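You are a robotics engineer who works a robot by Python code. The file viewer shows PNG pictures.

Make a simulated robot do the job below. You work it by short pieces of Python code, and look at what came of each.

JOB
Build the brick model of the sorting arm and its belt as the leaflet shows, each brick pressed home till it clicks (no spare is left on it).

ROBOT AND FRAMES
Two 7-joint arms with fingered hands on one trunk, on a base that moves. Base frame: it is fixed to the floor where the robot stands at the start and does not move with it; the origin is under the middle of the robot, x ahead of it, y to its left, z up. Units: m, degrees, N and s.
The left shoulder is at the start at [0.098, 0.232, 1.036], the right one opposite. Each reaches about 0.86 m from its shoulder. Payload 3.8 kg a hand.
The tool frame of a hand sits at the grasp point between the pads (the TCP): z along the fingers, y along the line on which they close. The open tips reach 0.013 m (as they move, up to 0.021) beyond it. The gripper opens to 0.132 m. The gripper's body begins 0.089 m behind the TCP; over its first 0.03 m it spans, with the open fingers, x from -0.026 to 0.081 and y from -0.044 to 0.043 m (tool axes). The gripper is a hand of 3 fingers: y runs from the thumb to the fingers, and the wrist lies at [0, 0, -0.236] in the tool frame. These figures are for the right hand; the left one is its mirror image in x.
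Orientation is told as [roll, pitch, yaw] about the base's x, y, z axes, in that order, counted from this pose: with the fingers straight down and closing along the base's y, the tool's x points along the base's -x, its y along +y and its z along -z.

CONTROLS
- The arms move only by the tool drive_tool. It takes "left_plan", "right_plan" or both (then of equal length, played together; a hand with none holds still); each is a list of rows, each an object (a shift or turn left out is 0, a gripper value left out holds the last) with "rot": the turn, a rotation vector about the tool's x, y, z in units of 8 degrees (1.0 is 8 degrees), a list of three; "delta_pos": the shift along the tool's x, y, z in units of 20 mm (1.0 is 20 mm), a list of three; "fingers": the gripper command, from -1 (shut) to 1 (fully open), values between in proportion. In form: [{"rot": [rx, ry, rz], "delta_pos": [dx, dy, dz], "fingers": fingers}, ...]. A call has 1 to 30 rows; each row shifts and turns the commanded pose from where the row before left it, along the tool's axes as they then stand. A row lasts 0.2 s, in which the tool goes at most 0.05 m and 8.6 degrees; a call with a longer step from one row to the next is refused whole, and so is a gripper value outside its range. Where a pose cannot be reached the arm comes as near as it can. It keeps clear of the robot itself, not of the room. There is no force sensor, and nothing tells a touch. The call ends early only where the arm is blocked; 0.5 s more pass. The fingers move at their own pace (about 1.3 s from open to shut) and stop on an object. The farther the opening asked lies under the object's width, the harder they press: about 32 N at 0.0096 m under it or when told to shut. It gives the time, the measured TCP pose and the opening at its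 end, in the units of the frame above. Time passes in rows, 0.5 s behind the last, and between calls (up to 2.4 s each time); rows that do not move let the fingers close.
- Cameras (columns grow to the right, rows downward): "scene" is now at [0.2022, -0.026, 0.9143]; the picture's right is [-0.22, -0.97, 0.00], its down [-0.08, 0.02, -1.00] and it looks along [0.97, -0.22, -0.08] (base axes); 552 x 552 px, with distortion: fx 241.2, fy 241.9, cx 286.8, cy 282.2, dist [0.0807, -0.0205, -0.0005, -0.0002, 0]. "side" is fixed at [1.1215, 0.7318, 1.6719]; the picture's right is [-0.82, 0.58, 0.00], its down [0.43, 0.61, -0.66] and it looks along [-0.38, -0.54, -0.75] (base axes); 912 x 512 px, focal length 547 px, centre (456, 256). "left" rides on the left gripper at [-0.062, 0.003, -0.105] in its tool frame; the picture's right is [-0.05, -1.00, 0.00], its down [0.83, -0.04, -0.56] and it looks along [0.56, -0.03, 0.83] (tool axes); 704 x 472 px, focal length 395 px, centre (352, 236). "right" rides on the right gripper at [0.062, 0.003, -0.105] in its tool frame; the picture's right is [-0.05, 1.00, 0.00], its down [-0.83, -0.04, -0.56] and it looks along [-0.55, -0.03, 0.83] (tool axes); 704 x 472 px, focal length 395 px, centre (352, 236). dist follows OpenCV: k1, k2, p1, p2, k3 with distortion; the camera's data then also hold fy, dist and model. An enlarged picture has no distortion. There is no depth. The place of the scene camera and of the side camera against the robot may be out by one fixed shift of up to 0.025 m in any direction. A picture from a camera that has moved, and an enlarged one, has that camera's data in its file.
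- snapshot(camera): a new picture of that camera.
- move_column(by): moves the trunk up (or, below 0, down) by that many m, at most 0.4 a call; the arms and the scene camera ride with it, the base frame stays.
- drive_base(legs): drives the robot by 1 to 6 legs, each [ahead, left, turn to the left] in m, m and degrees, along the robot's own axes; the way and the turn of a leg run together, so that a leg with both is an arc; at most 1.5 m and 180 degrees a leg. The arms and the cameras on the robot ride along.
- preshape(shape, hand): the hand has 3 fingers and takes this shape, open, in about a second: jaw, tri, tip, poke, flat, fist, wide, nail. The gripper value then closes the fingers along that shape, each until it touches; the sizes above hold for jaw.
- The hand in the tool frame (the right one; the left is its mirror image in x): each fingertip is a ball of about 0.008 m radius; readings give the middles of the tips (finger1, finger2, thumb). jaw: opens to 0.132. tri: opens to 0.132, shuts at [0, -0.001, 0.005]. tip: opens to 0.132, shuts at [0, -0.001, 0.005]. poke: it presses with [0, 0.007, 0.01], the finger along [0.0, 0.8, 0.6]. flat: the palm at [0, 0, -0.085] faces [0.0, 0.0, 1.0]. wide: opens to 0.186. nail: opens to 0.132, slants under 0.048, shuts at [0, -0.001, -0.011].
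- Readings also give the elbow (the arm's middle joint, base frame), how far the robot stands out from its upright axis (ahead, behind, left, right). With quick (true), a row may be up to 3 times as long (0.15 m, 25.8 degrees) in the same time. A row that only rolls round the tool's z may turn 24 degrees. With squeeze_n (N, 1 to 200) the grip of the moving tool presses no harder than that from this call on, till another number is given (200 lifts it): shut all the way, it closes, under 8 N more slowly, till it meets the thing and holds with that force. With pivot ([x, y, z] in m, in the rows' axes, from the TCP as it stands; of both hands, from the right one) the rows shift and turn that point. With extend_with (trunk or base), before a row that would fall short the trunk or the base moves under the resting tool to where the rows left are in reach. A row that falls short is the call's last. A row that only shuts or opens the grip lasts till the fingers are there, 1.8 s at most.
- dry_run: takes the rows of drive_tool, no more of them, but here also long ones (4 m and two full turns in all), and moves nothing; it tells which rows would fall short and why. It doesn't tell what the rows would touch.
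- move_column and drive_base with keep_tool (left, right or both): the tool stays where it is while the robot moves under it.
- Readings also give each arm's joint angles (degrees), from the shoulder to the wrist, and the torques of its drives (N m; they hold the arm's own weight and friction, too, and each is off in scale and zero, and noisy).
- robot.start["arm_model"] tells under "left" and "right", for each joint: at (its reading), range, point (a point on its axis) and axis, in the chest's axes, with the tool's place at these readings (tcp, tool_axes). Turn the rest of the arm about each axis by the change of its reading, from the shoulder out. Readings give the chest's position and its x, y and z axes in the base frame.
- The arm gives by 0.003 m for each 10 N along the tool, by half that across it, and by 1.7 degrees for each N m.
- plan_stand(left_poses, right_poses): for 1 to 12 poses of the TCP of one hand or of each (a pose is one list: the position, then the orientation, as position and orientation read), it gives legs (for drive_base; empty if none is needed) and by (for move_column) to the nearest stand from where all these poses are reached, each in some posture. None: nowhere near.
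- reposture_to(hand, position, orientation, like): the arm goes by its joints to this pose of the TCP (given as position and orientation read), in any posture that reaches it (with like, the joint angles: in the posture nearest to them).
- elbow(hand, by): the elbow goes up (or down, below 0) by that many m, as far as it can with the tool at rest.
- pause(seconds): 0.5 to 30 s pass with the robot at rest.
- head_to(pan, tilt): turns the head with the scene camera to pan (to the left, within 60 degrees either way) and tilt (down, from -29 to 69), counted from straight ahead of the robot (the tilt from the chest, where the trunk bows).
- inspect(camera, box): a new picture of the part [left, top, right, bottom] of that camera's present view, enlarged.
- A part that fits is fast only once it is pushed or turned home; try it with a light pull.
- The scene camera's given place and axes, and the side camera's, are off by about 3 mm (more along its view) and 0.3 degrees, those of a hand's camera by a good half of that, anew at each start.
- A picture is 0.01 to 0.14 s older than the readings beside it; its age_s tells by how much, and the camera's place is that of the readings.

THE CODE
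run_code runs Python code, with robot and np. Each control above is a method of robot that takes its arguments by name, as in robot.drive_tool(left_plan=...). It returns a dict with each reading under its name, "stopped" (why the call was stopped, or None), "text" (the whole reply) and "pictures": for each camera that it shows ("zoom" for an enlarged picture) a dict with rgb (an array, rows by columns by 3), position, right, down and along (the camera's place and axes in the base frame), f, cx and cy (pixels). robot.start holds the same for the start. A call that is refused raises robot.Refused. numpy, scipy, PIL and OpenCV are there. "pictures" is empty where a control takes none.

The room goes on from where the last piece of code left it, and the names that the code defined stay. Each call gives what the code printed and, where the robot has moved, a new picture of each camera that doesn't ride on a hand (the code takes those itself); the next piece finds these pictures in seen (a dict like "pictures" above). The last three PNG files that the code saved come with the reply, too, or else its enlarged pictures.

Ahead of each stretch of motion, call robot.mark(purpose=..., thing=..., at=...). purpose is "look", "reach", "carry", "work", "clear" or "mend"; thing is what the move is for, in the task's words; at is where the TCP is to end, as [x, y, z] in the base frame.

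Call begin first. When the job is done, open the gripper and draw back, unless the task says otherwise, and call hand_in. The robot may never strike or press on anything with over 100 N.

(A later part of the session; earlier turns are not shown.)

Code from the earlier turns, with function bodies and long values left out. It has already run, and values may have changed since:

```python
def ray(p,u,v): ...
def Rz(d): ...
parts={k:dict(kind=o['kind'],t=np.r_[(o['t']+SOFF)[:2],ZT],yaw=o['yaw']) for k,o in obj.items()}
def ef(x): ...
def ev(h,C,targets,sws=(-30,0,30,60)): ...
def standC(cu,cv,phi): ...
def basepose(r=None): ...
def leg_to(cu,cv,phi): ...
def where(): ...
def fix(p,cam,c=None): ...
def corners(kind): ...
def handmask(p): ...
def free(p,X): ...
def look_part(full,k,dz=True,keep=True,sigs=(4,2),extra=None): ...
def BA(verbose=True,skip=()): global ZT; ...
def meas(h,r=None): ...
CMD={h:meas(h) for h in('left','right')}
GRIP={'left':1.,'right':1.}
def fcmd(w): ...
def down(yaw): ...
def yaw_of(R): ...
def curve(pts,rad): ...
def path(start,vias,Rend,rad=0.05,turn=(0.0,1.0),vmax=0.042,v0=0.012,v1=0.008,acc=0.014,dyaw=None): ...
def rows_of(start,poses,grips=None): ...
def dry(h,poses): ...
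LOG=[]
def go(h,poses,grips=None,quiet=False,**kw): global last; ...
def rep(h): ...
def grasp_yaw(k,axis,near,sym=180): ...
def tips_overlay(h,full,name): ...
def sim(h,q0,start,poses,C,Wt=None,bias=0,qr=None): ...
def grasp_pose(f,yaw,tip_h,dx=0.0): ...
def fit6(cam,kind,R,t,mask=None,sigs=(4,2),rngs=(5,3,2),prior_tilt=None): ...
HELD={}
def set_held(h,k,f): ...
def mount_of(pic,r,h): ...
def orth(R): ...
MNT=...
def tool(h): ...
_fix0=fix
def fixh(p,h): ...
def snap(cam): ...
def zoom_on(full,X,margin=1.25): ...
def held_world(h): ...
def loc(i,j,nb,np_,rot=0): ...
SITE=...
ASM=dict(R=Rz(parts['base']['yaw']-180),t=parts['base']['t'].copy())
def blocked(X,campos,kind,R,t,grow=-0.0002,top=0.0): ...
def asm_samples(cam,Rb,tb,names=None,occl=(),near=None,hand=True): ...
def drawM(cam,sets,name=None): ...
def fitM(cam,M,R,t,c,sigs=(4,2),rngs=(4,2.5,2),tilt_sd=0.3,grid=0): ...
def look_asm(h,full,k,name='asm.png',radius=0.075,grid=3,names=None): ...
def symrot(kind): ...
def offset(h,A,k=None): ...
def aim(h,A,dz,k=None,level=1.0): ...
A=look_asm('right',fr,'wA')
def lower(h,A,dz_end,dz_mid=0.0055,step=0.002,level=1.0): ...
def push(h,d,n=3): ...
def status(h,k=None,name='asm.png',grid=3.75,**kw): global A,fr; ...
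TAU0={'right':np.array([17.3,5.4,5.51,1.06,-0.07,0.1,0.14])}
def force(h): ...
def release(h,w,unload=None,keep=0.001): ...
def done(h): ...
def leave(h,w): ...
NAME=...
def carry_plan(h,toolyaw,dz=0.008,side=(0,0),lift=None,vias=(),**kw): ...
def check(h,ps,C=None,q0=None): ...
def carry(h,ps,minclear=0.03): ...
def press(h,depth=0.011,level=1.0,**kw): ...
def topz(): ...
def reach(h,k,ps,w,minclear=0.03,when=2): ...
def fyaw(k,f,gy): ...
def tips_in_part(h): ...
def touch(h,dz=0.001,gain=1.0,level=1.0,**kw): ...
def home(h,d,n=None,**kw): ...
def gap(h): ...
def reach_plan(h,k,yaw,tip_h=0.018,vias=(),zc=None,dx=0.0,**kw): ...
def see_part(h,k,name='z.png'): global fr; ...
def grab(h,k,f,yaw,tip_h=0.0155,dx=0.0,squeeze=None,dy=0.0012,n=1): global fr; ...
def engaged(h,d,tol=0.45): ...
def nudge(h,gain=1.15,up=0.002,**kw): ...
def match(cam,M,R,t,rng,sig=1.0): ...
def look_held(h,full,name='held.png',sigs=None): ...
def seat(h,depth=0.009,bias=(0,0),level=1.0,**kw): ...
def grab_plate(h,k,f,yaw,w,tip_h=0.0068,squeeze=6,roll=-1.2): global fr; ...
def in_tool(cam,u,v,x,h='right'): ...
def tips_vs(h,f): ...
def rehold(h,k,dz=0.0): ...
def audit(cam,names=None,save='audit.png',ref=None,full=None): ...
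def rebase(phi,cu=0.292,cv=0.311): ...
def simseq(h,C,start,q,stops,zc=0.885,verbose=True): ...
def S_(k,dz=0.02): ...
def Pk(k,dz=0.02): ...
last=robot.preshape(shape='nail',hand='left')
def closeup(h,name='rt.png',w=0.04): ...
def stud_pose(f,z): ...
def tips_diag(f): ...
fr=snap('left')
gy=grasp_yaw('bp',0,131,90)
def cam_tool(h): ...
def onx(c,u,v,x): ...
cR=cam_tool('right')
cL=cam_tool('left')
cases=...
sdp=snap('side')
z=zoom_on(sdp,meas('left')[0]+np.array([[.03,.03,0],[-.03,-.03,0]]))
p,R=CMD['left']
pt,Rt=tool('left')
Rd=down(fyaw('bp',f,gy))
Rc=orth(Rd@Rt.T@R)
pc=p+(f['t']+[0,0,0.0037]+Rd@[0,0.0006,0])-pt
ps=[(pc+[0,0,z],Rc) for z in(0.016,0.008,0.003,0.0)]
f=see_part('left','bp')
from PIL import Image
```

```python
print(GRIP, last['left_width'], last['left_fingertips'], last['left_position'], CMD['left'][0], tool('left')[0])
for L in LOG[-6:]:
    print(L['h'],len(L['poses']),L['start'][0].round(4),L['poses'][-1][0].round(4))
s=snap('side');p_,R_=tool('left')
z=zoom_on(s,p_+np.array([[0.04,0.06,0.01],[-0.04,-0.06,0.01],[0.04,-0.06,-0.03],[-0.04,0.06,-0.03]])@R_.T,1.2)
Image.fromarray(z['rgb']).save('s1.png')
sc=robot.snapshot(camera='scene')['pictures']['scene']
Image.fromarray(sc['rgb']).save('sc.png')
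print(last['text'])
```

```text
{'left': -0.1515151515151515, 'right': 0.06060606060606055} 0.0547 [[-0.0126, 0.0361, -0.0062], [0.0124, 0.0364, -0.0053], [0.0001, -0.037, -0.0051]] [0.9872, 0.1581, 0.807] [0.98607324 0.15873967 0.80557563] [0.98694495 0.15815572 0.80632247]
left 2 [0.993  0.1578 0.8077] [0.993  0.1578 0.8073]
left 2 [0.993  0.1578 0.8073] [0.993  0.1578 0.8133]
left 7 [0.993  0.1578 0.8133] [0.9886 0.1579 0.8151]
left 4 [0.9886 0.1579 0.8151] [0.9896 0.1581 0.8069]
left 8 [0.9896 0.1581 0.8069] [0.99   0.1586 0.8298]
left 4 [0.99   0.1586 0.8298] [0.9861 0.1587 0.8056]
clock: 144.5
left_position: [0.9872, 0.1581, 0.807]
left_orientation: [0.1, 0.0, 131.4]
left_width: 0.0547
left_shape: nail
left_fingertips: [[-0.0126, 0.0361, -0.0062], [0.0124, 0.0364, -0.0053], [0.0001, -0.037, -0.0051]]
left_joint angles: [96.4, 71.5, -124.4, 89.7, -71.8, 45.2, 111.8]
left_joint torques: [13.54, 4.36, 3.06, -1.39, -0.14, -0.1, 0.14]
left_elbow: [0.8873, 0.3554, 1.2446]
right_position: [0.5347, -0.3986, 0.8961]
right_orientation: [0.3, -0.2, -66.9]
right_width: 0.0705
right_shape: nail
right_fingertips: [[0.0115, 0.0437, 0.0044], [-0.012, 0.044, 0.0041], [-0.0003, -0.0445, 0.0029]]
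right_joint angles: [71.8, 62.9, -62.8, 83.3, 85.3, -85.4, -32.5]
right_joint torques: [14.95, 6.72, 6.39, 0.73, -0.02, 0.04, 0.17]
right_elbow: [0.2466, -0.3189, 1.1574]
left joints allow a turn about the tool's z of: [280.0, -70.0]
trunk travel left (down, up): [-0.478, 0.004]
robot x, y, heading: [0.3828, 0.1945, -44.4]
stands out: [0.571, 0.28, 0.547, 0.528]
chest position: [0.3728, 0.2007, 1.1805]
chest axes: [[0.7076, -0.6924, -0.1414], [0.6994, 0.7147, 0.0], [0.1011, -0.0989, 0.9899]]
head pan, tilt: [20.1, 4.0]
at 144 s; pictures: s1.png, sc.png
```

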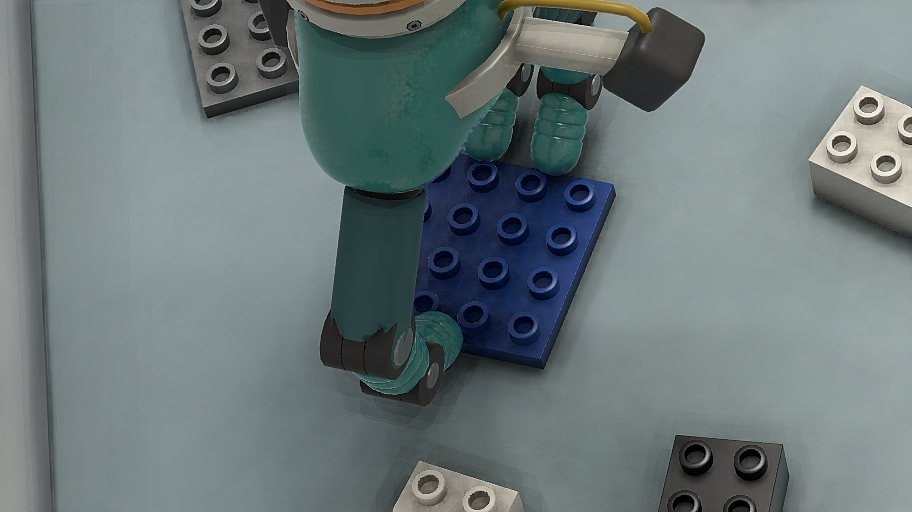

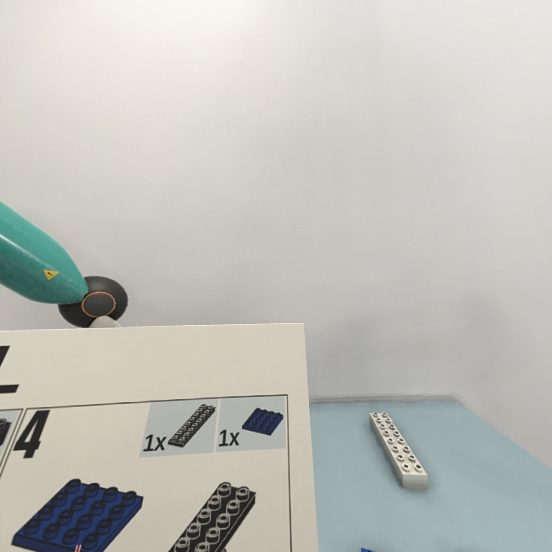

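```python
h='left'
robot.mark(purpose='reach',thing=NAME['bp'],at=list(map(float,tool(h)[0]-[0,0,0.0015])))
p1=push(h,0.0015,1)[0]
go(h,[p1,p1],[None,-1],squeeze_n=5)
HELD[h]=dict(k='bp',kind=parts['bp']['kind'],R=tool(h)[1].T@Rz(f['yaw']),t=tool(h)[1].T@(f['t']-tool(h)[0]))
fr=snap(h);look_held(h,fr);print('tips',tips_in_part(h).tolist(), last['left_width'], held_world(h)[1])
closeup(h,w=0.05)
```

```text
t 145.2 stopped None | pos [0.9863 0.1582 0.8057] err mm [ 0.2 -0.5  1.6] rot err [-0.11  0.08  0.4 ] width 0.0559
   q [96.2, 71.3, -124.3, 89.6, -71.9, 45.1, 111.9] swivel 45 leaflet clearance 0.098 chest z 1.1806 tips [[-0.0126, 0.0357, -0.0055], [0.0115, 0.0339, -0.0066], [-0.001, -0.036, -0.0073]]
held bp in tool mm [-0.6 -0.6  3. ] lean deg [-0.1  0. ] yaw 179.97 rms 0.26 frac 0.99
tips [[12.0, 36.3, 8.5], [-12.1, 34.5, 9.6], [0.3, -35.4, 10.3]] 0.0559 [0.98631119 0.15913214 0.80224705]
at 145 s; pictures: scene, side, held.png, rt.png
```

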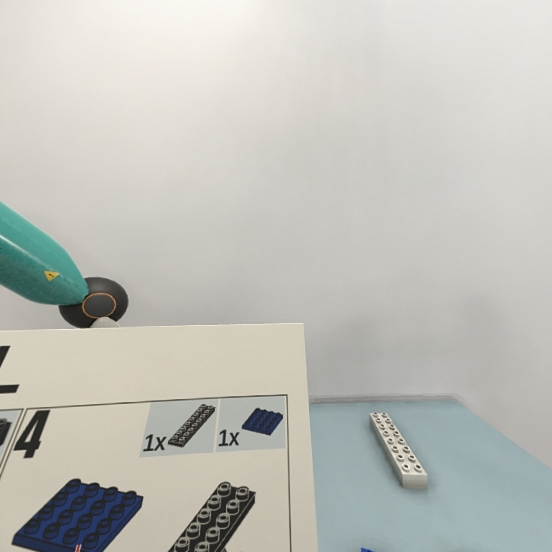

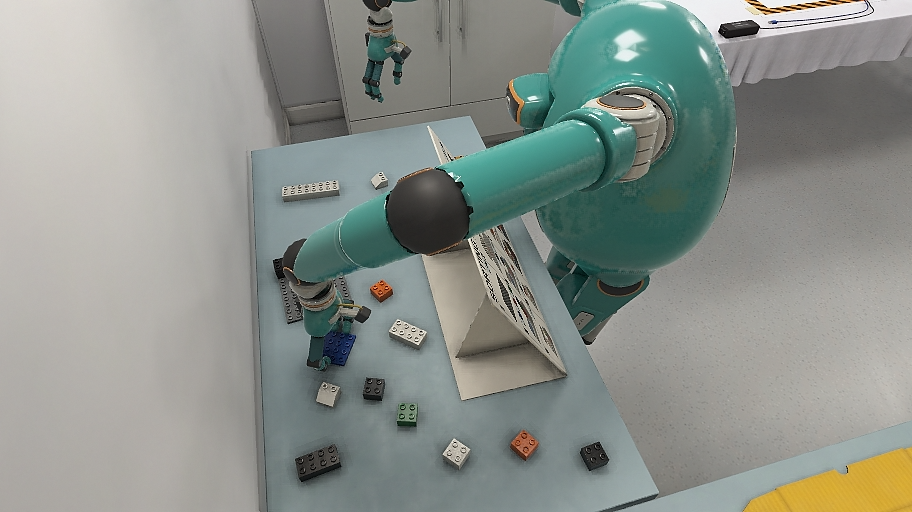

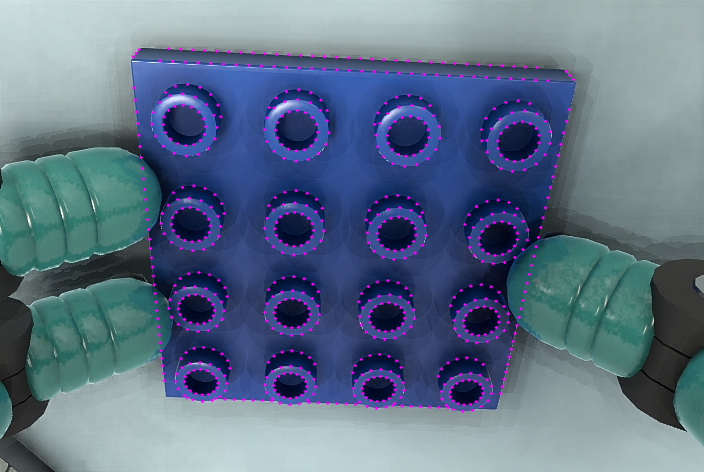

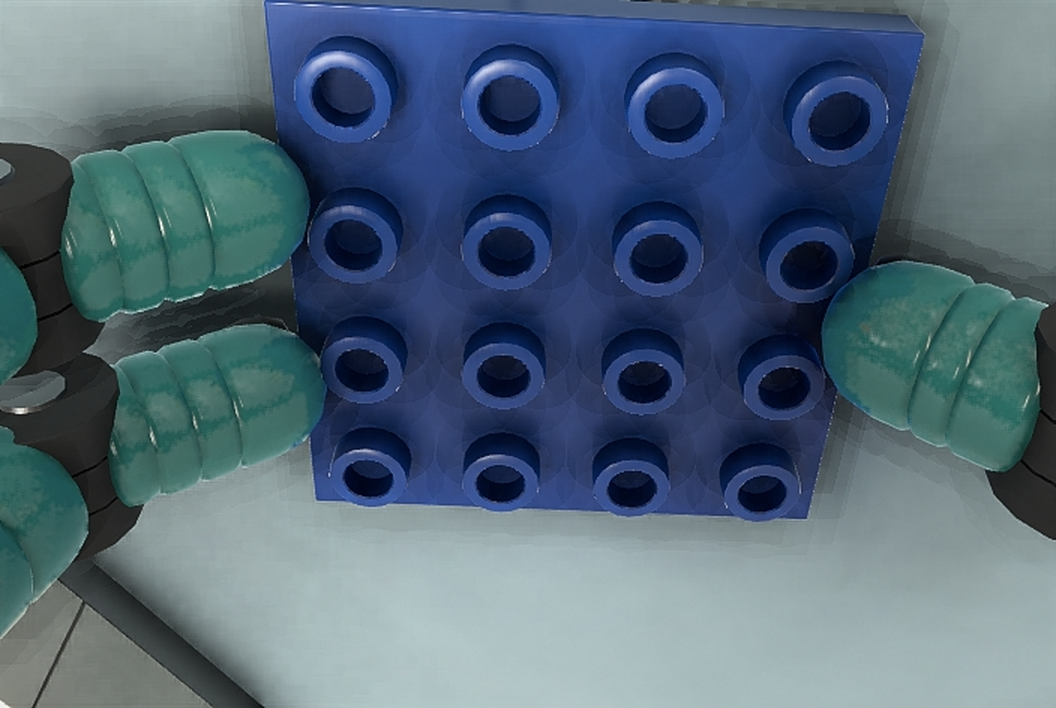

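```python
robot.mark(purpose='carry',thing=NAME['bp'],at=list(map(float,tool(h)[0]+[0,0,0.004])))
go(h,push(h,-0.005,2))
fr=snap(h);look_held(h,fr);print('tips',tips_in_part(h).tolist(), last['left_width'], held_world(h)[1])
```

```text
t 146.1 stopped None | pos [0.9864 0.16   0.8081] err mm [ 0.3  1.3 -1. ] rot err [-0.04  0.14  0.4 ] width 0.0546
   q [96.6, 71.8, -124.3, 90.0, -71.9, 45.5, 111.9] swivel 44 leaflet clearance 0.099 chest z 1.1805 tips [[-0.012, 0.0345, -0.0055], [0.0123, 0.034, -0.0054], [-0.0008, -0.0352, -0.007]]
held bp in tool mm [-0.4 -0.1  5.2] lean deg [-0.75  0.31] yaw 179.94 rms 0.27 frac 0.99
tips [[11.5, 34.6, 11.0], [-12.8, 34.1, 10.6], [0.2, -35.1, 12.0]] 0.0546 [0.98641914 0.16069278 0.80292367]
at 146 s; pictures: scene, side, held.png
```

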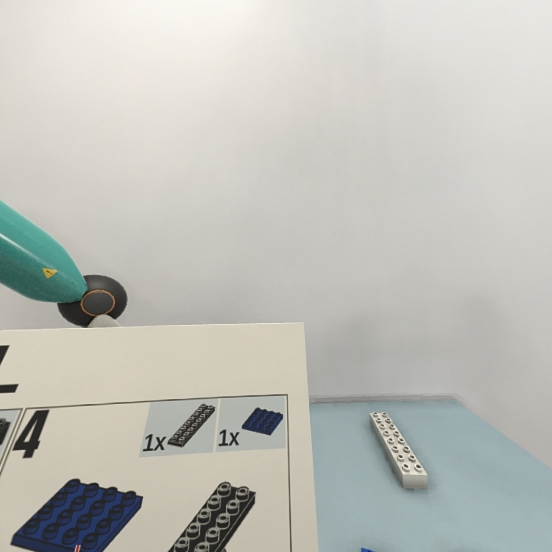

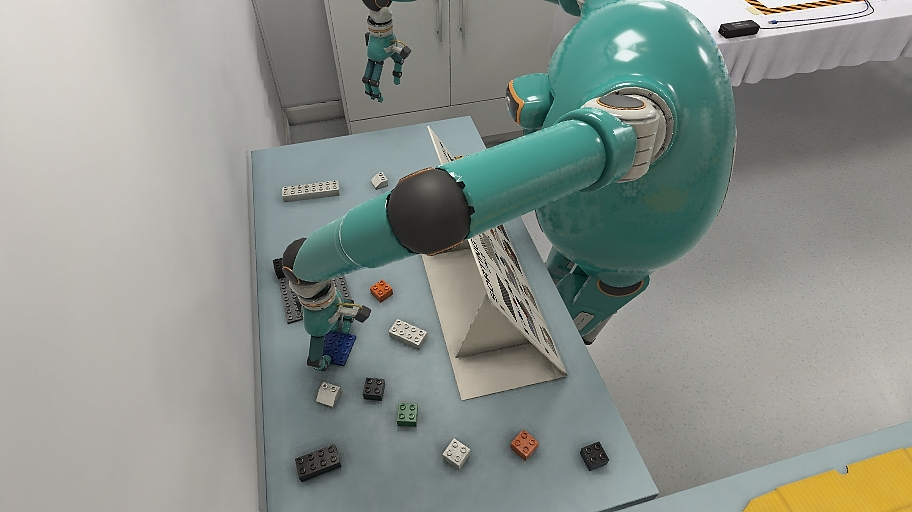

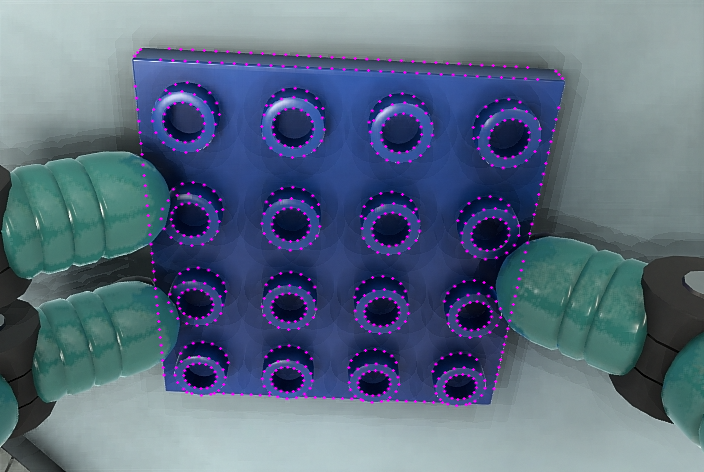

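```python
go(h,push(h,-0.007,2))
fr=snap(h)
try:
    look_held(h,fr);print('tips',tips_in_part(h).tolist(), last['left_width'], held_world(h)[1])
except AssertionError as e: print(e)
```

```text
t 146.8 stopped None | pos [0.9865 0.1583 0.8154] err mm [ 0.4 -0.4 -0.7] rot err [-0.11  0.08  0.4 ] width 0.0545
   q [97.5, 72.3, -124.2, 90.5, -71.9, 46.2, 112.0] swivel 44 leaflet clearance 0.102 chest z 1.1805 tips [[-0.012, 0.0345, -0.0055], [0.0123, 0.034, -0.0054], [-0.0008, -0.0352, -0.007]]
held bp in tool mm [-0.4 -0.   5.1] lean deg [-0.76  0.57] yaw 179.93 rms 0.27 frac 0.99
tips [[11.5, 34.4, 11.1], [-12.8, 33.9, 10.7], [0.2, -35.3, 11.8]] 0.0545 [0.98607231 0.15857349 0.80996678]
at 147 s; pictures: scene, side, held.png
```

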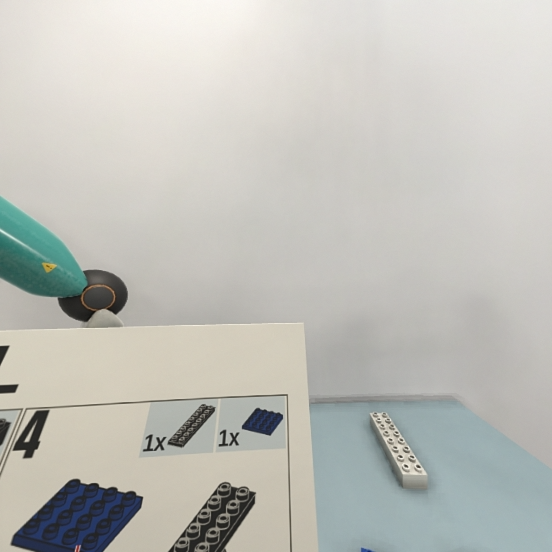

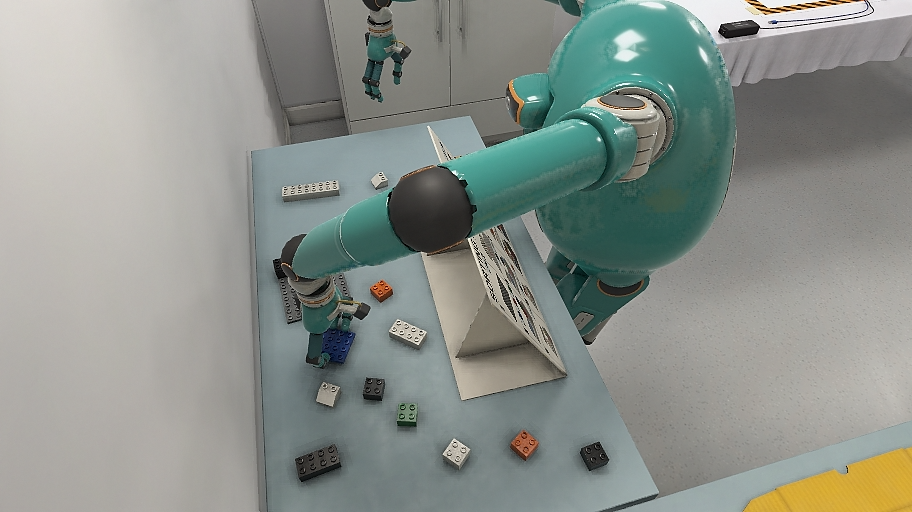

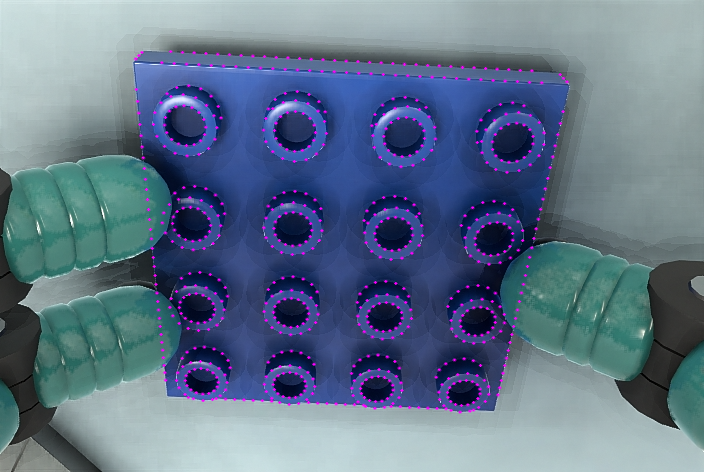

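```python
print({k:(np.round(v[1]*1000,1).tolist()) for k,v in SITE.items()})
ps=carry_plan('left',166,dz=0.0075,lift=ASM['t'][2]+SITE['bp'][1][2]+0.0052+0.022,acc=0.007,v0=0.004,rad=0.018)
print([ (p[0].round(3).tolist(),round(yaw_of(p[1]))) for p in ps])
d,e=carry('left',ps)
print(tips_in_part('left').tolist())
```

```text
{'wA': [-48.0, 16.0, 6.4], 'wB': [-48.0, -16.0, 6.4], 'k3': [48.0, 48.0, 6.4], 'k2': [48.0, 0.0, 6.4], 'k1': [48.0, -48.0, 6.4], 'kp': [48.0, 0.0, 25.6], 'bp': [-48.0, 0.0, 25.6], 'blue': [48.0, 48.0, 32.0], 'green': [48.0, 0.0, 32.0], 'red': [48.0, -48.0, 32.0], 'k4': [48.0, 0.0, 51.2], 'wC': [-48.0, 0.0, 32.0], 's2': [-64.0, 0.0, 51.2], 'o1': [-32.0, 0.0, 51.2], 'yellow': [48.0, 0.0, 70.4], 'w22': [-32.0, 0.0, 70.4], 'w82': [0.0, 0.0, 89.6], 'o2': [-32.0, 0.0, 108.8], 'k5': [16.0, 0.0, 108.8], 's1': [48.0, 0.0, 108.8], 'base': [0.0, 0.0, 0.0]}
[([0.986, 0.159, 0.824], 131), ([0.986, 0.159, 0.838], 132), ([0.984, 0.148, 0.854], 137), ([0.98, 0.124, 0.855], 145), ([0.976, 0.102, 0.855], 153), ([0.971, 0.079, 0.855], 161), ([0.967, 0.058, 0.854], 165), ([0.965, 0.046, 0.847], 165), ([0.965, 0.045, 0.84], 165)]
9 rows; min clearance 0.102; swivel [43. 42. 43. 44.] end q [ 102.   57. -123.   80.  -63.   51.  149.]
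every row is in reach
t 149.1 stopped None | pos [0.9655 0.0444 0.8397] err mm [ 0.7 -0.8 -0.2] rot err [-0.14 -0.03 -0.01] width 0.0545
   q [101.2, 57.6, -121.6, 80.6, -64.0, 51.3, 149.5] swivel 43 leaflet clearance 0.100 chest z 1.1805 tips [[-0.012, 0.0345, -0.0055], [0.0123, 0.034, -0.0054], [-0.0008, -0.0352, -0.007]]
held bp in tool mm [-0.4 -0.   5.1] lean deg [-0.77  0.59] yaw 179.93 rms 0.27 frac 1.00
model: shift [ 0.62 -0.53  0.42  0.01 -0.08 -0.29] n 551 rms 0.37 frac 0.93
OFFSET mm [0.29 1.46 5.9 ] deg [0.11 0.   0.27] | base at [ 0.9513 -0.0016  0.8022] yaw -104.90
[[11.5, 34.4, 11.1], [-12.8, 33.9, 10.7], [0.2, -35.3, 11.7]]
at 149 s; pictures: scene, side, asm.png
```

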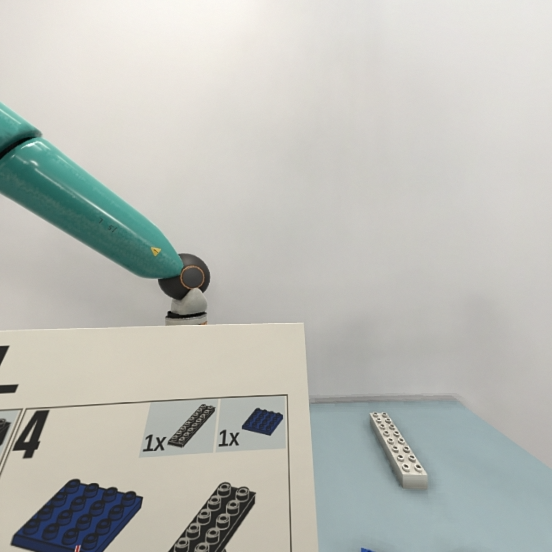

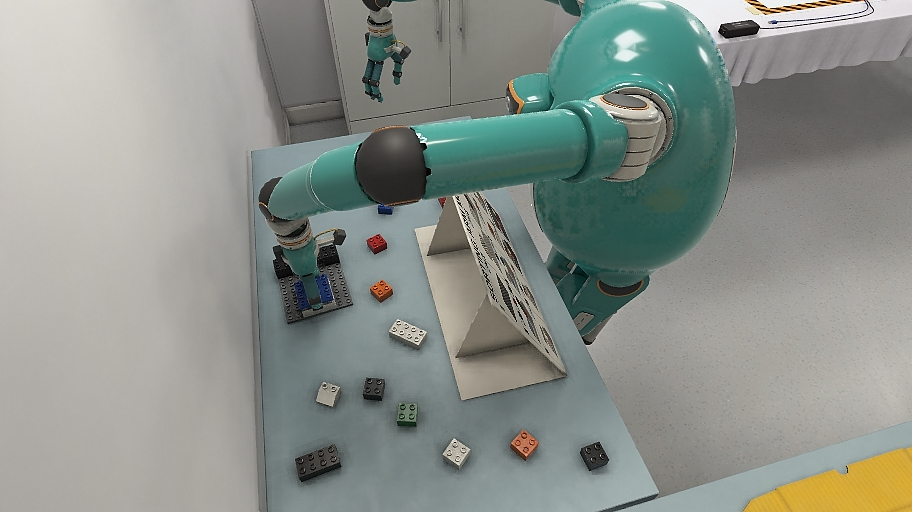

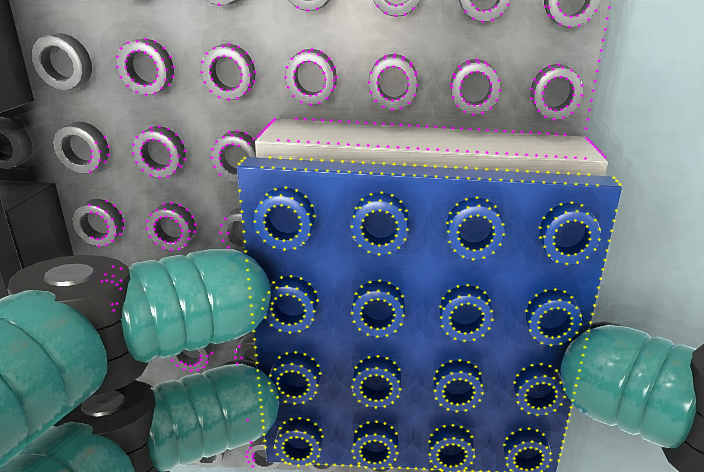

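```python
d,e=touch('left',dz=0.0015,gain=0.65)
print(tips_in_part('left').tolist())
```

```text
t 150.2 stopped None | pos [0.964  0.0441 0.8365] err mm [ 0.1 -1.5  1. ] rot err [-0.14 -0.04  0.37] width 0.0547
   q [100.8, 57.3, -121.4, 80.1, -63.7, 51.5, 149.2] swivel 43 leaflet clearance 0.099 chest z 1.1806 tips [[-0.012, 0.0345, -0.0055], [0.0123, 0.034, -0.0054], [-0.001, -0.0352, -0.0078]]
held bp in tool mm [-0.4 -0.1  4.9] lean deg [-0.73  0.79] yaw 179.94 rms 0.28 frac 0.99
model: shift [-0.67 -0.05 -0.82  0.2  -0.05  0.09] n 531 rms 0.36 frac 0.95
OFFSET mm [1.12 0.46 4.12] deg [-0.35  0.17  0.24] | base at [ 0.9515 -0.001   0.8014] yaw -104.81
force on the world N [ 0.8 -2.3 -6.2]
[[11.5, 34.4, 11.0], [-12.8, 33.9, 10.6], [0.4, -35.3, 12.2]]
at 150 s; pictures: scene, side, asm.png
```

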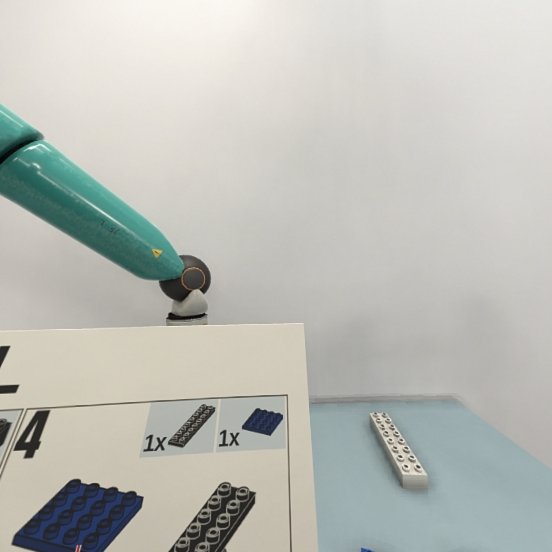

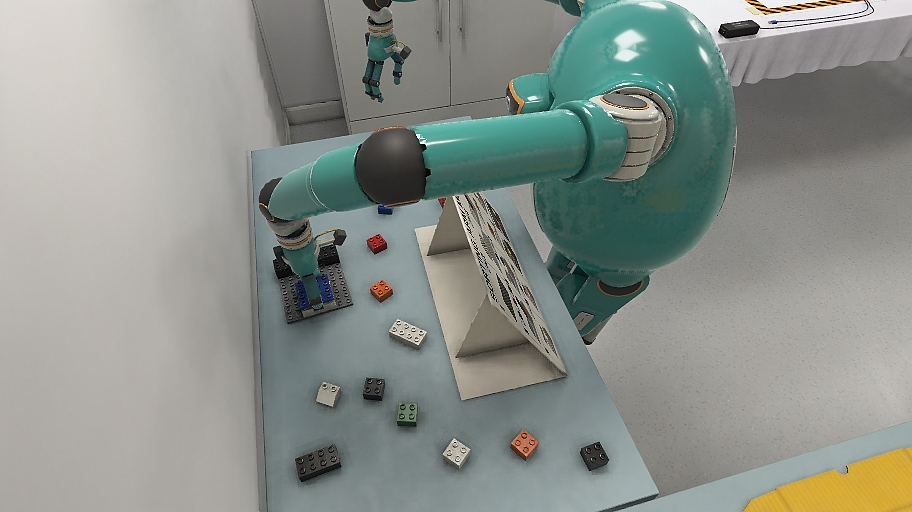

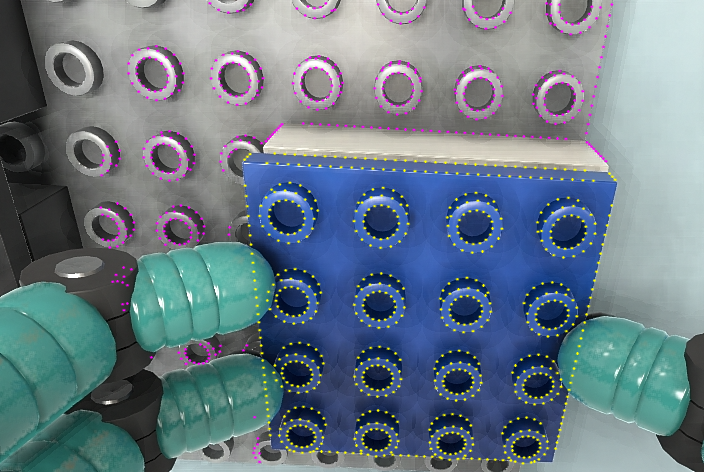

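```python
d,e=nudge('left',gain=0.8,up=0.0015)
print(tips_in_part('left').tolist())
```

```text
t 150.9 stopped None | pos [0.964  0.0442 0.8365] err mm [ 0.2 -2.3  1. ] rot err [-0.31  0.11  0.27] width 0.0547
   q [100.8, 57.4, -121.4, 80.2, -63.7, 51.4, 149.1] swivel 43 leaflet clearance 0.099 chest z 1.1805 tips [[-0.012, 0.0345, -0.0055], [0.0123, 0.034, -0.0054], [-0.001, -0.0352, -0.0078]]
held bp in tool mm [-0.4  0.   4.8] lean deg [-0.86  0.85] yaw 179.95 rms 0.27 frac 1.00
model: shift [-0.65 -0.13 -0.78  0.28 -0.13  0.05] n 530 rms 0.35 frac 0.95
OFFSET mm [1.13 0.49 4.12] deg [-0.36  0.18  0.22] | base at [ 0.9514 -0.0011  0.8015] yaw -104.85
force on the world N [ 1.  -0.5 -5.7]
[[11.5, 34.3, 11.0], [-12.8, 33.8, 10.5], [0.4, -35.4, 12.1]]
at 151 s; pictures: scene, side, asm.png
```

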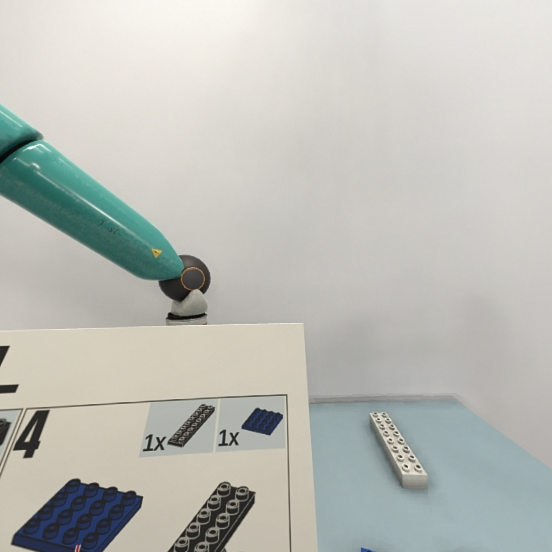

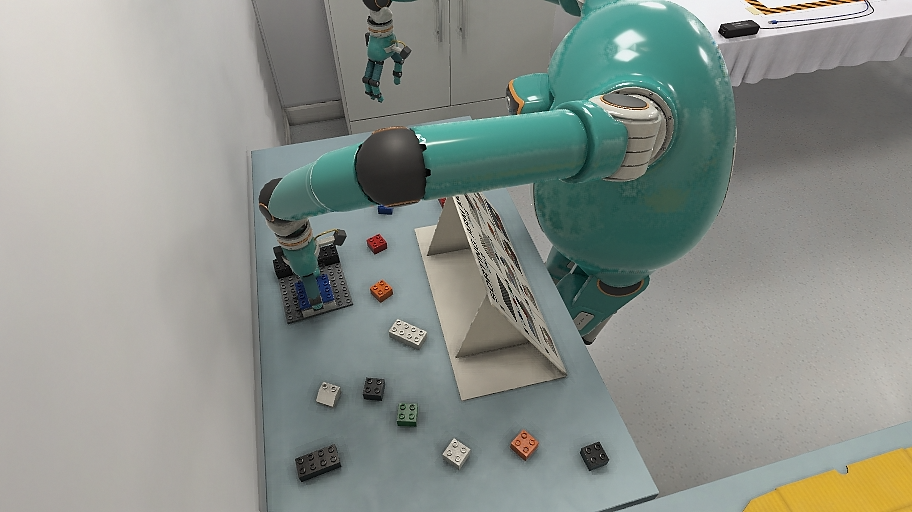

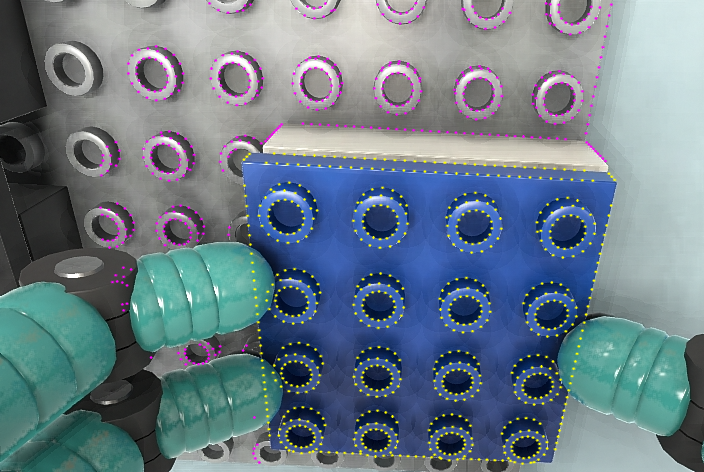

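```python
p,R=CMD['left'];cor=np.array([-0.0002,0.0002,0])
go('left',[(p+cor+[0,0,0.004],R),(p+cor+[0,0,0.002],R),(p+cor,R)]);d,e=status('left');force('left');print(tips_in_part('left').tolist())
```

```text
t 151.6 stopped None | pos [0.9635 0.0468 0.8358] err mm [-0.1  0.1  0.3] rot err [-0.19  0.18  0.27] width 0.0544
   q [100.9, 57.6, -121.5, 80.6, -63.9, 51.4, 149.3] swivel 43 leaflet clearance 0.100 chest z 1.1806 tips [[-0.012, 0.0345, -0.0055], [0.0123, 0.034, -0.0054], [0.0005, -0.0349, -0.0074]]
held bp in tool mm [-0.3  0.1  5.2] lean deg [-0.91  0.75] yaw -179.92 rms 0.28 frac 0.99
model: shift [-1.59 -1.22 -0.85  0.21 -0.11  0.11] n 561 rms 0.33 frac 0.92
OFFSET mm [-0.03  0.35  3.86] deg [-0.25  0.15  0.02] | base at [9.506e-01 1.000e-04 8.014e-01] yaw -104.79
force on the world N [ 0.9 -2.5 -4.4]
[[11.5, 34.3, 11.4], [-12.8, 33.8, 10.9], [-0.9, -35.1, 12.1]]
at 152 s; pictures: scene, side, asm.png
```

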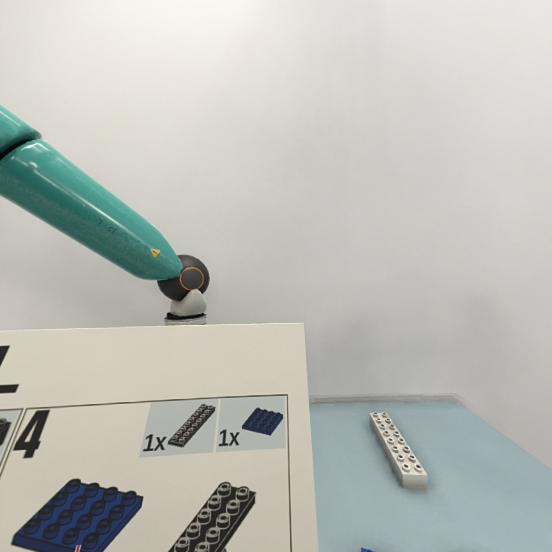

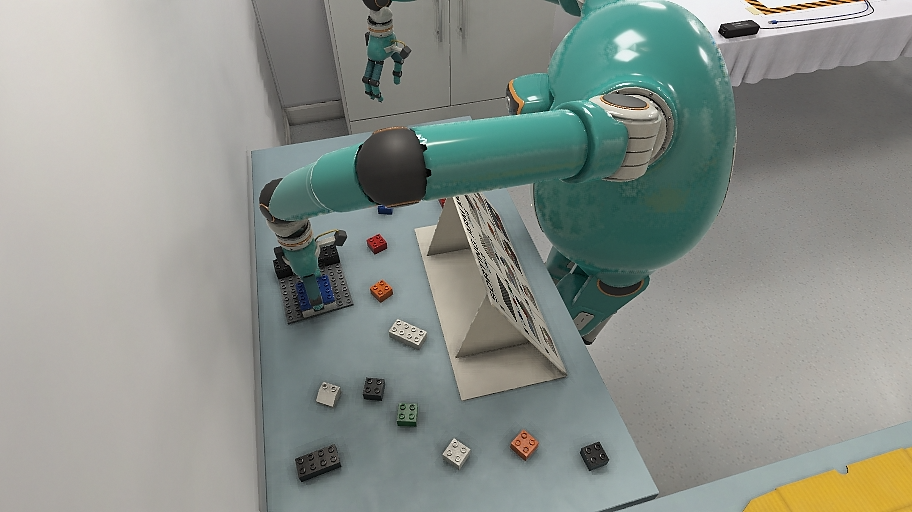

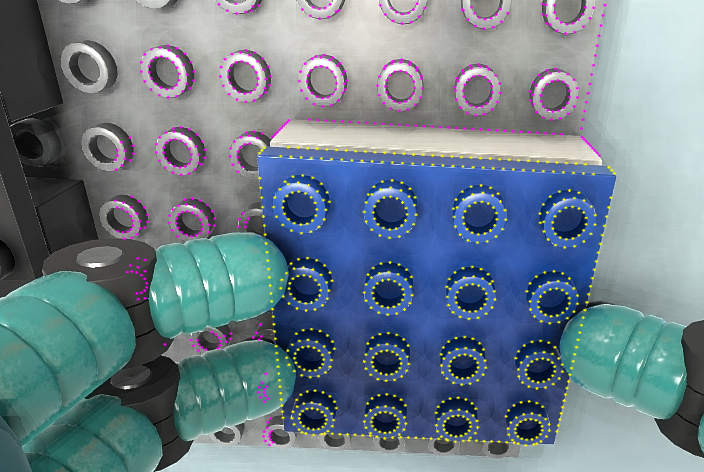

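```python
d,e=home('left',0.004,n=2)
```

```text
t 152.1 stopped None | pos [0.9629 0.0466 0.8359] err mm [-0.7 -0.1  4.4] rot err [-0.21  0.09  0.37] width 0.0541
   q [100.7, 57.5, -121.5, 80.5, -64.0, 51.2, 149.4] swivel 43 leaflet clearance 0.100 chest z 1.1807 tips [[-0.012, 0.0345, -0.0055], [0.0123, 0.034, -0.0054], [0.0006, -0.035, -0.0074]]
held bp in tool mm [-0.3 -0.2  4.6] lean deg [-0.94  0.73] yaw -179.92 rms 0.29 frac 0.99
model: shift [-1.86 -1.23 -0.25  0.19 -0.12  0.15] n 554 rms 0.35 frac 0.95
OFFSET mm [-0.01  0.24  3.5 ] deg [-0.09  0.06  0.06] | base at [9.507e-01 4.000e-04 8.021e-01] yaw -104.74
force on the world N [ -0.5  -2.9 -13. ]
[[11.5, 34.6, 10.8], [-12.8, 34.1, 10.3], [-1.0, -34.9, 11.6]]
at 152 s; pictures: scene, side, asm.png
```

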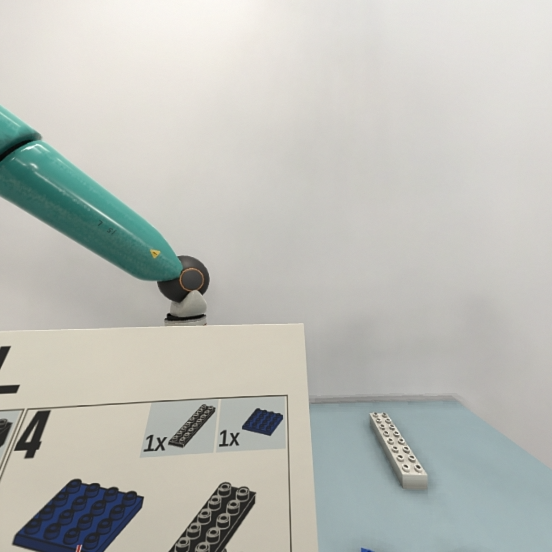

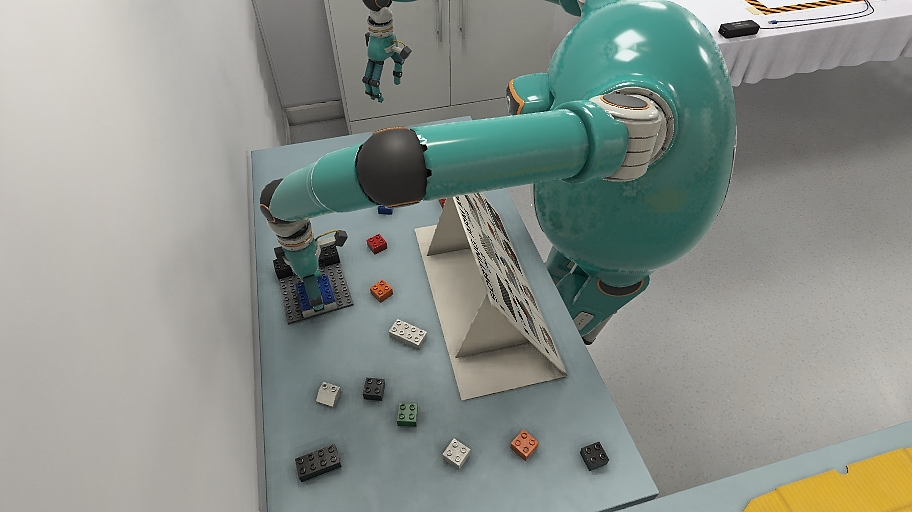

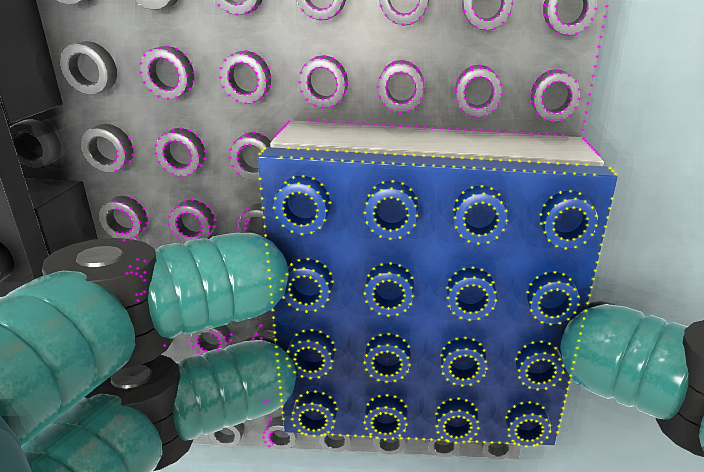

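```python
h='left'
p,R=CMD[h];u=tool(h)[0][2]-p[2]
tb=held_world(h)[1].copy()
robot.mark(purpose='clear',thing=NAME['bp'],at=list(map(float,tool(h)[0]+[0,0,0.028])))
ps=[(p+[0,0,u*0.6],R),(p+[0,0,u],R),(p+[0,0,u],R),(p+[0,0,u+0.006],R),(p+[0,0,u+0.018],R),(p+[0,0,u+0.027],R)]
go(h,ps,[None,None,fcmd(0.066),None,None,None],squeeze_n=200)
last=robot.preshape(shape='jaw',hand='left');GRIP[h]=1.0
rehold(h,'bp',0.0034);d,e=status(h)
print(last['left_fingertips'],last['left_width'])
```

```text
t 154.4 stopped None | pos [0.9631 0.0477 0.8609] err mm [-0.5  1.  -1.8] rot err [-0.19  0.18  0.37] width 0.0661
   q [103.7, 59.7, -121.3, 82.8, -63.7, 53.6, 149.8] swivel 42 leaflet clearance 0.110 chest z 1.1805 tips [[-0.0117, 0.0402, 0.0008], [0.0117, 0.0419, 0.0017], [0.0003, -0.0407, 0.0001]]
held bp in tool mm [ 0.9 -0.5 30.8] lean deg [-1.09  0.55] yaw 90.11 rms 0.27 frac 0.99
model: shift [-2.69 -0.44 -0.7   0.14 -0.11  0.05] n 872 rms 0.26 frac 0.98
OFFSET mm [-0.02  0.16  3.59] deg [-0.08 -0.09  0.03] | base at [0.9516 0.001  0.8016] yaw -104.84
[[-0.0124, 0.0747, 0.005], [0.0127, 0.0727, 0.0063], [-0.0006, -0.074, 0.0049]] 0.1318
at 155 s; pictures: scene, side, asm.png
```

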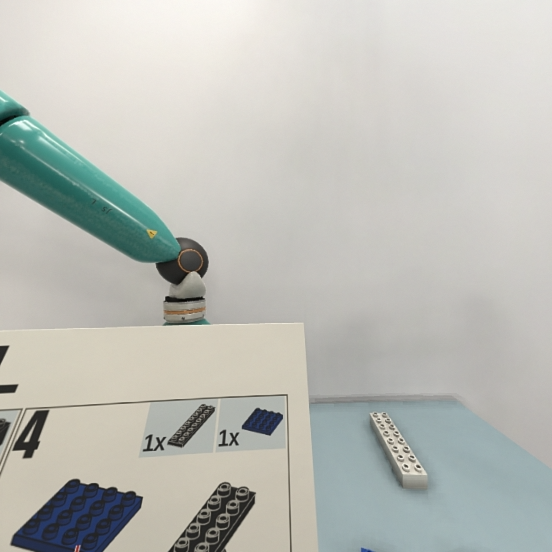

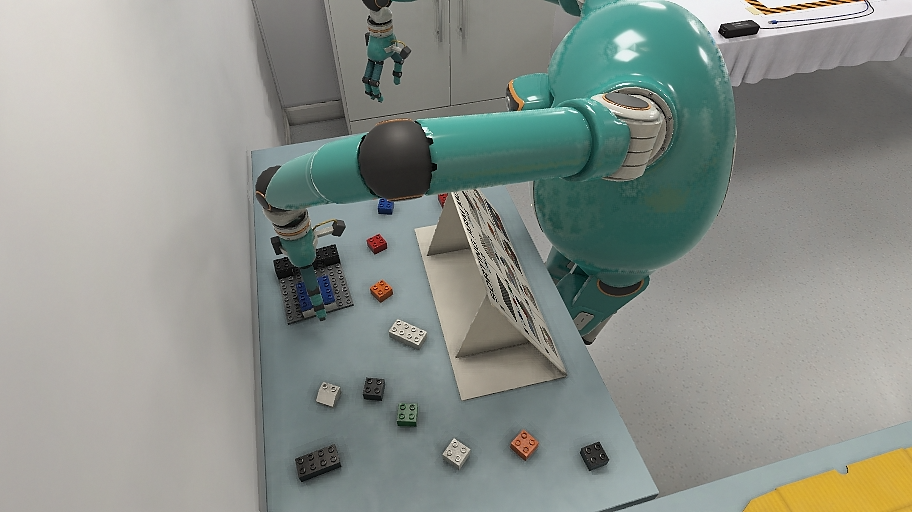

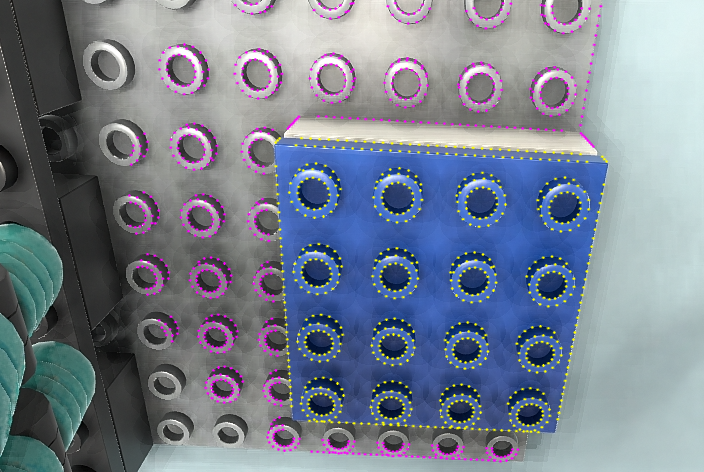

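```python
Rb_,tb=held_world(h);p,R=tool(h)
Rg=down(yaw_of(R)+ (np.degrees(np.arctan2(A['R'][1,0],A['R'][0,0]))+270-yaw_of(R)+180)%360-180)
pg=tb+[0,0,0.0224]+Rg@[0,-0.008,0]
print(yaw_of(Rg),yaw_of(R),pg)
off=np.array([0.0002,0.0003,0])
robot.mark(purpose='work',thing=NAME['bp'],at=list(map(float,pg-[0,0,0.0035])))
top=pg+off+[0,0,0.012]
ps=[(top,Rg),(top,Rg),(top-[0,0,0.006],Rg),(top-[0,0,0.011],Rg),(top-[0,0,0.015],Rg)]
go(h,ps,[None,-1,None,None,None])
rehold(h,'bp',0.0034);d,e=status(h);force(h);print(tips_in_part(h).tolist())
```

```text
165.15584165906273 165.28688410505922 [0.96606092 0.05518314 0.85309836]
t 161.4 stopped None | pos [0.9664 0.0566 0.8515] err mm [0.1 1.1 1.4] rot err [ 0.07 -0.12  0.14] width 0.0003
   q [103.9, 59.2, -124.0, 83.3, -64.3, 51.2, 150.3] swivel 44 leaflet clearance 0.110 chest z 1.1806 tips [[-0.0115, -0.0022, 0.0034], [0.0122, -0.0016, 0.0031], [-0.0001, 0.0008, 0.001]]
held bp in tool mm [-0.8  8.9 19.5] lean deg [-0.52 -0.14] yaw 90.07 rms 0.39 frac 0.72
Traceback (most recent call last):
  File "code104", line 10, in <module>
    rehold(h,'bp',0.0034);d,e=status(h);force(h);print(tips_in_part(h).tolist())
                              ~~~~~~^^^
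  File "code33", line 4, in status
    fr=snap(h);look_held(h,fr,None,sigs=(4,2));A=look_asm(h,fr,k or HELD[h]['k'],name,grid=grid,**kw)
               ~~~~~~~~~^^^^^^^^^^^^^^^^^^^^^^
  File "code53", line 29, in look_held
    assert f['frac']>0.8,'held fit doubtful'
           ^^^^^^^^^^^^^
AssertionError: held fit doubtful
at 161 s; pictures: scene, side, 509_zoom.png
```

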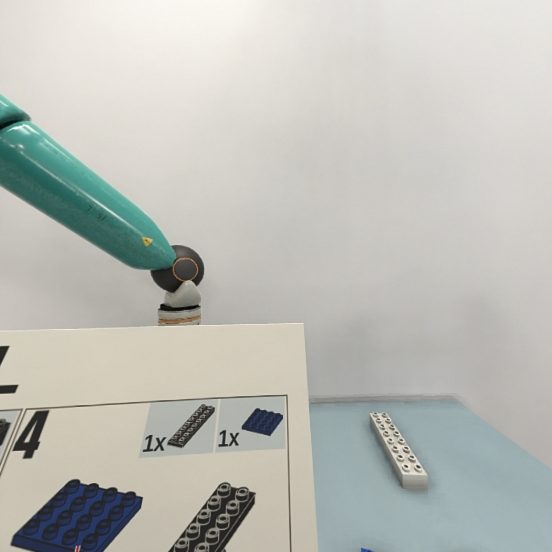

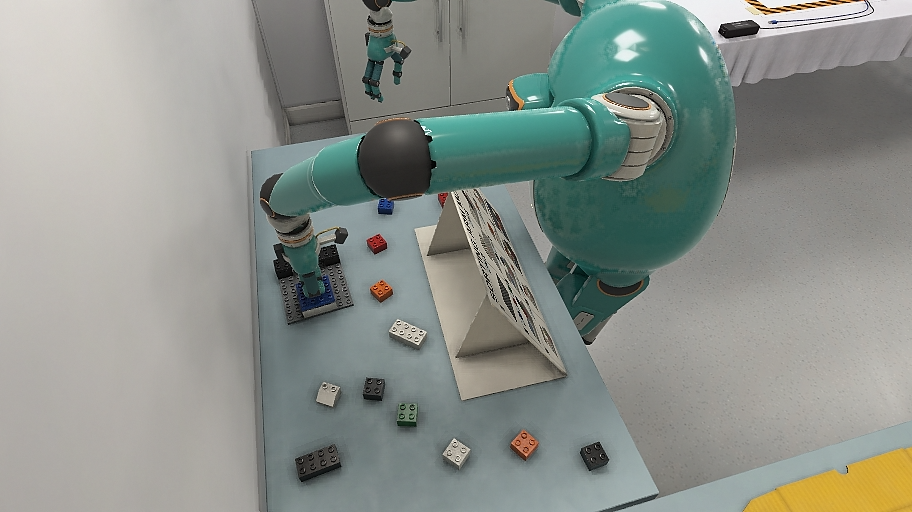

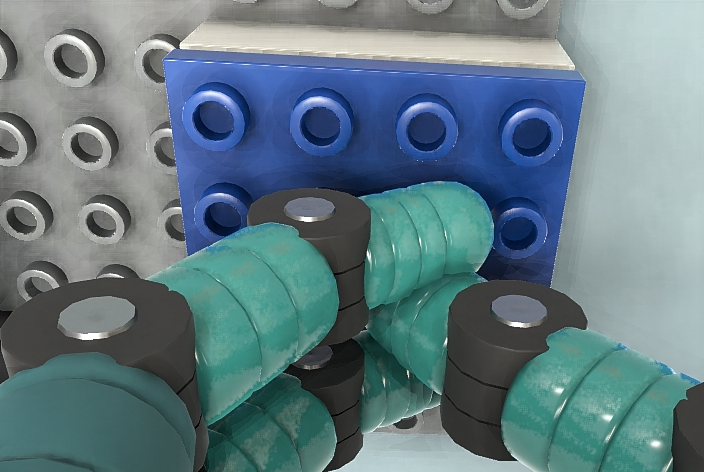

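```python
p,R=CMD[h];sh=R@np.array([-0.0005,0.0100,0])
robot.mark(purpose='work',thing=NAME['bp'],at=list(map(float,tool(h)[0]+sh-[0,0,0.003])))
ps=[(p+[0,0,0.006]+sh*0.15,R),(p+[0,0,0.007]+sh*0.8,R),(p+[0,0,0.005]+sh,R),(p+[0,0,0.001]+sh,R),(p+[0,0,-0.003]+sh,R),(p+[0,0,-0.007]+sh,R)]
go(h,ps);force(h)
def status2(h,k,dz):
    global fr,A
    rehold(h,k,dz);fr=snap(h)
    try: look_held(h,fr,None,sigs=(4,2))
    except AssertionError as e: print(e)
    A=look_asm(h,fr,k,'asm.png',grid=3.75);d,e=offset(h,A)[:2];print('OFFSET',d.round(2),e.round(2));print(tips_in_part(h).tolist());return d,e
d,e=status2(h,'bp',0.003)
```

```text
t 163.1 stopped None | pos [0.9636 0.0435 0.8483] err mm [ 0.4 -2.4  5.2] rot err [-0.05 -0.19  0.14] width 0.0003
   q [103.3, 57.4, -123.4, 81.8, -64.0, 51.2, 150.7] swivel 44 leaflet clearance 0.106 chest z 1.1797 tips [[-0.0118, -0.0028, 0.0017], [0.0117, -0.0019, 0.0015], [0.0001, -0.0007, 0.0014]]
force on the world N [  1.4  -1.3 -10.3]
held bp in tool mm [-0.7 -2.8 16.2] lean deg [-0.17 -0.09] yaw 90.07 rms 0.39 frac 0.75
held fit doubtful
model: shift [-2.48 -0.46 -0.07  0.17 -0.1   0.06] n 680 rms 0.26 frac 0.86
OFFSET [0.01 0.2  3.68] [ 0.19 -0.04  0.04]
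[[0.1, -11.1, 14.6], [0.9, 12.4, 14.7], [2.1, 0.8, 14.8]]
at 163 s; pictures: scene, side, asm.png
```

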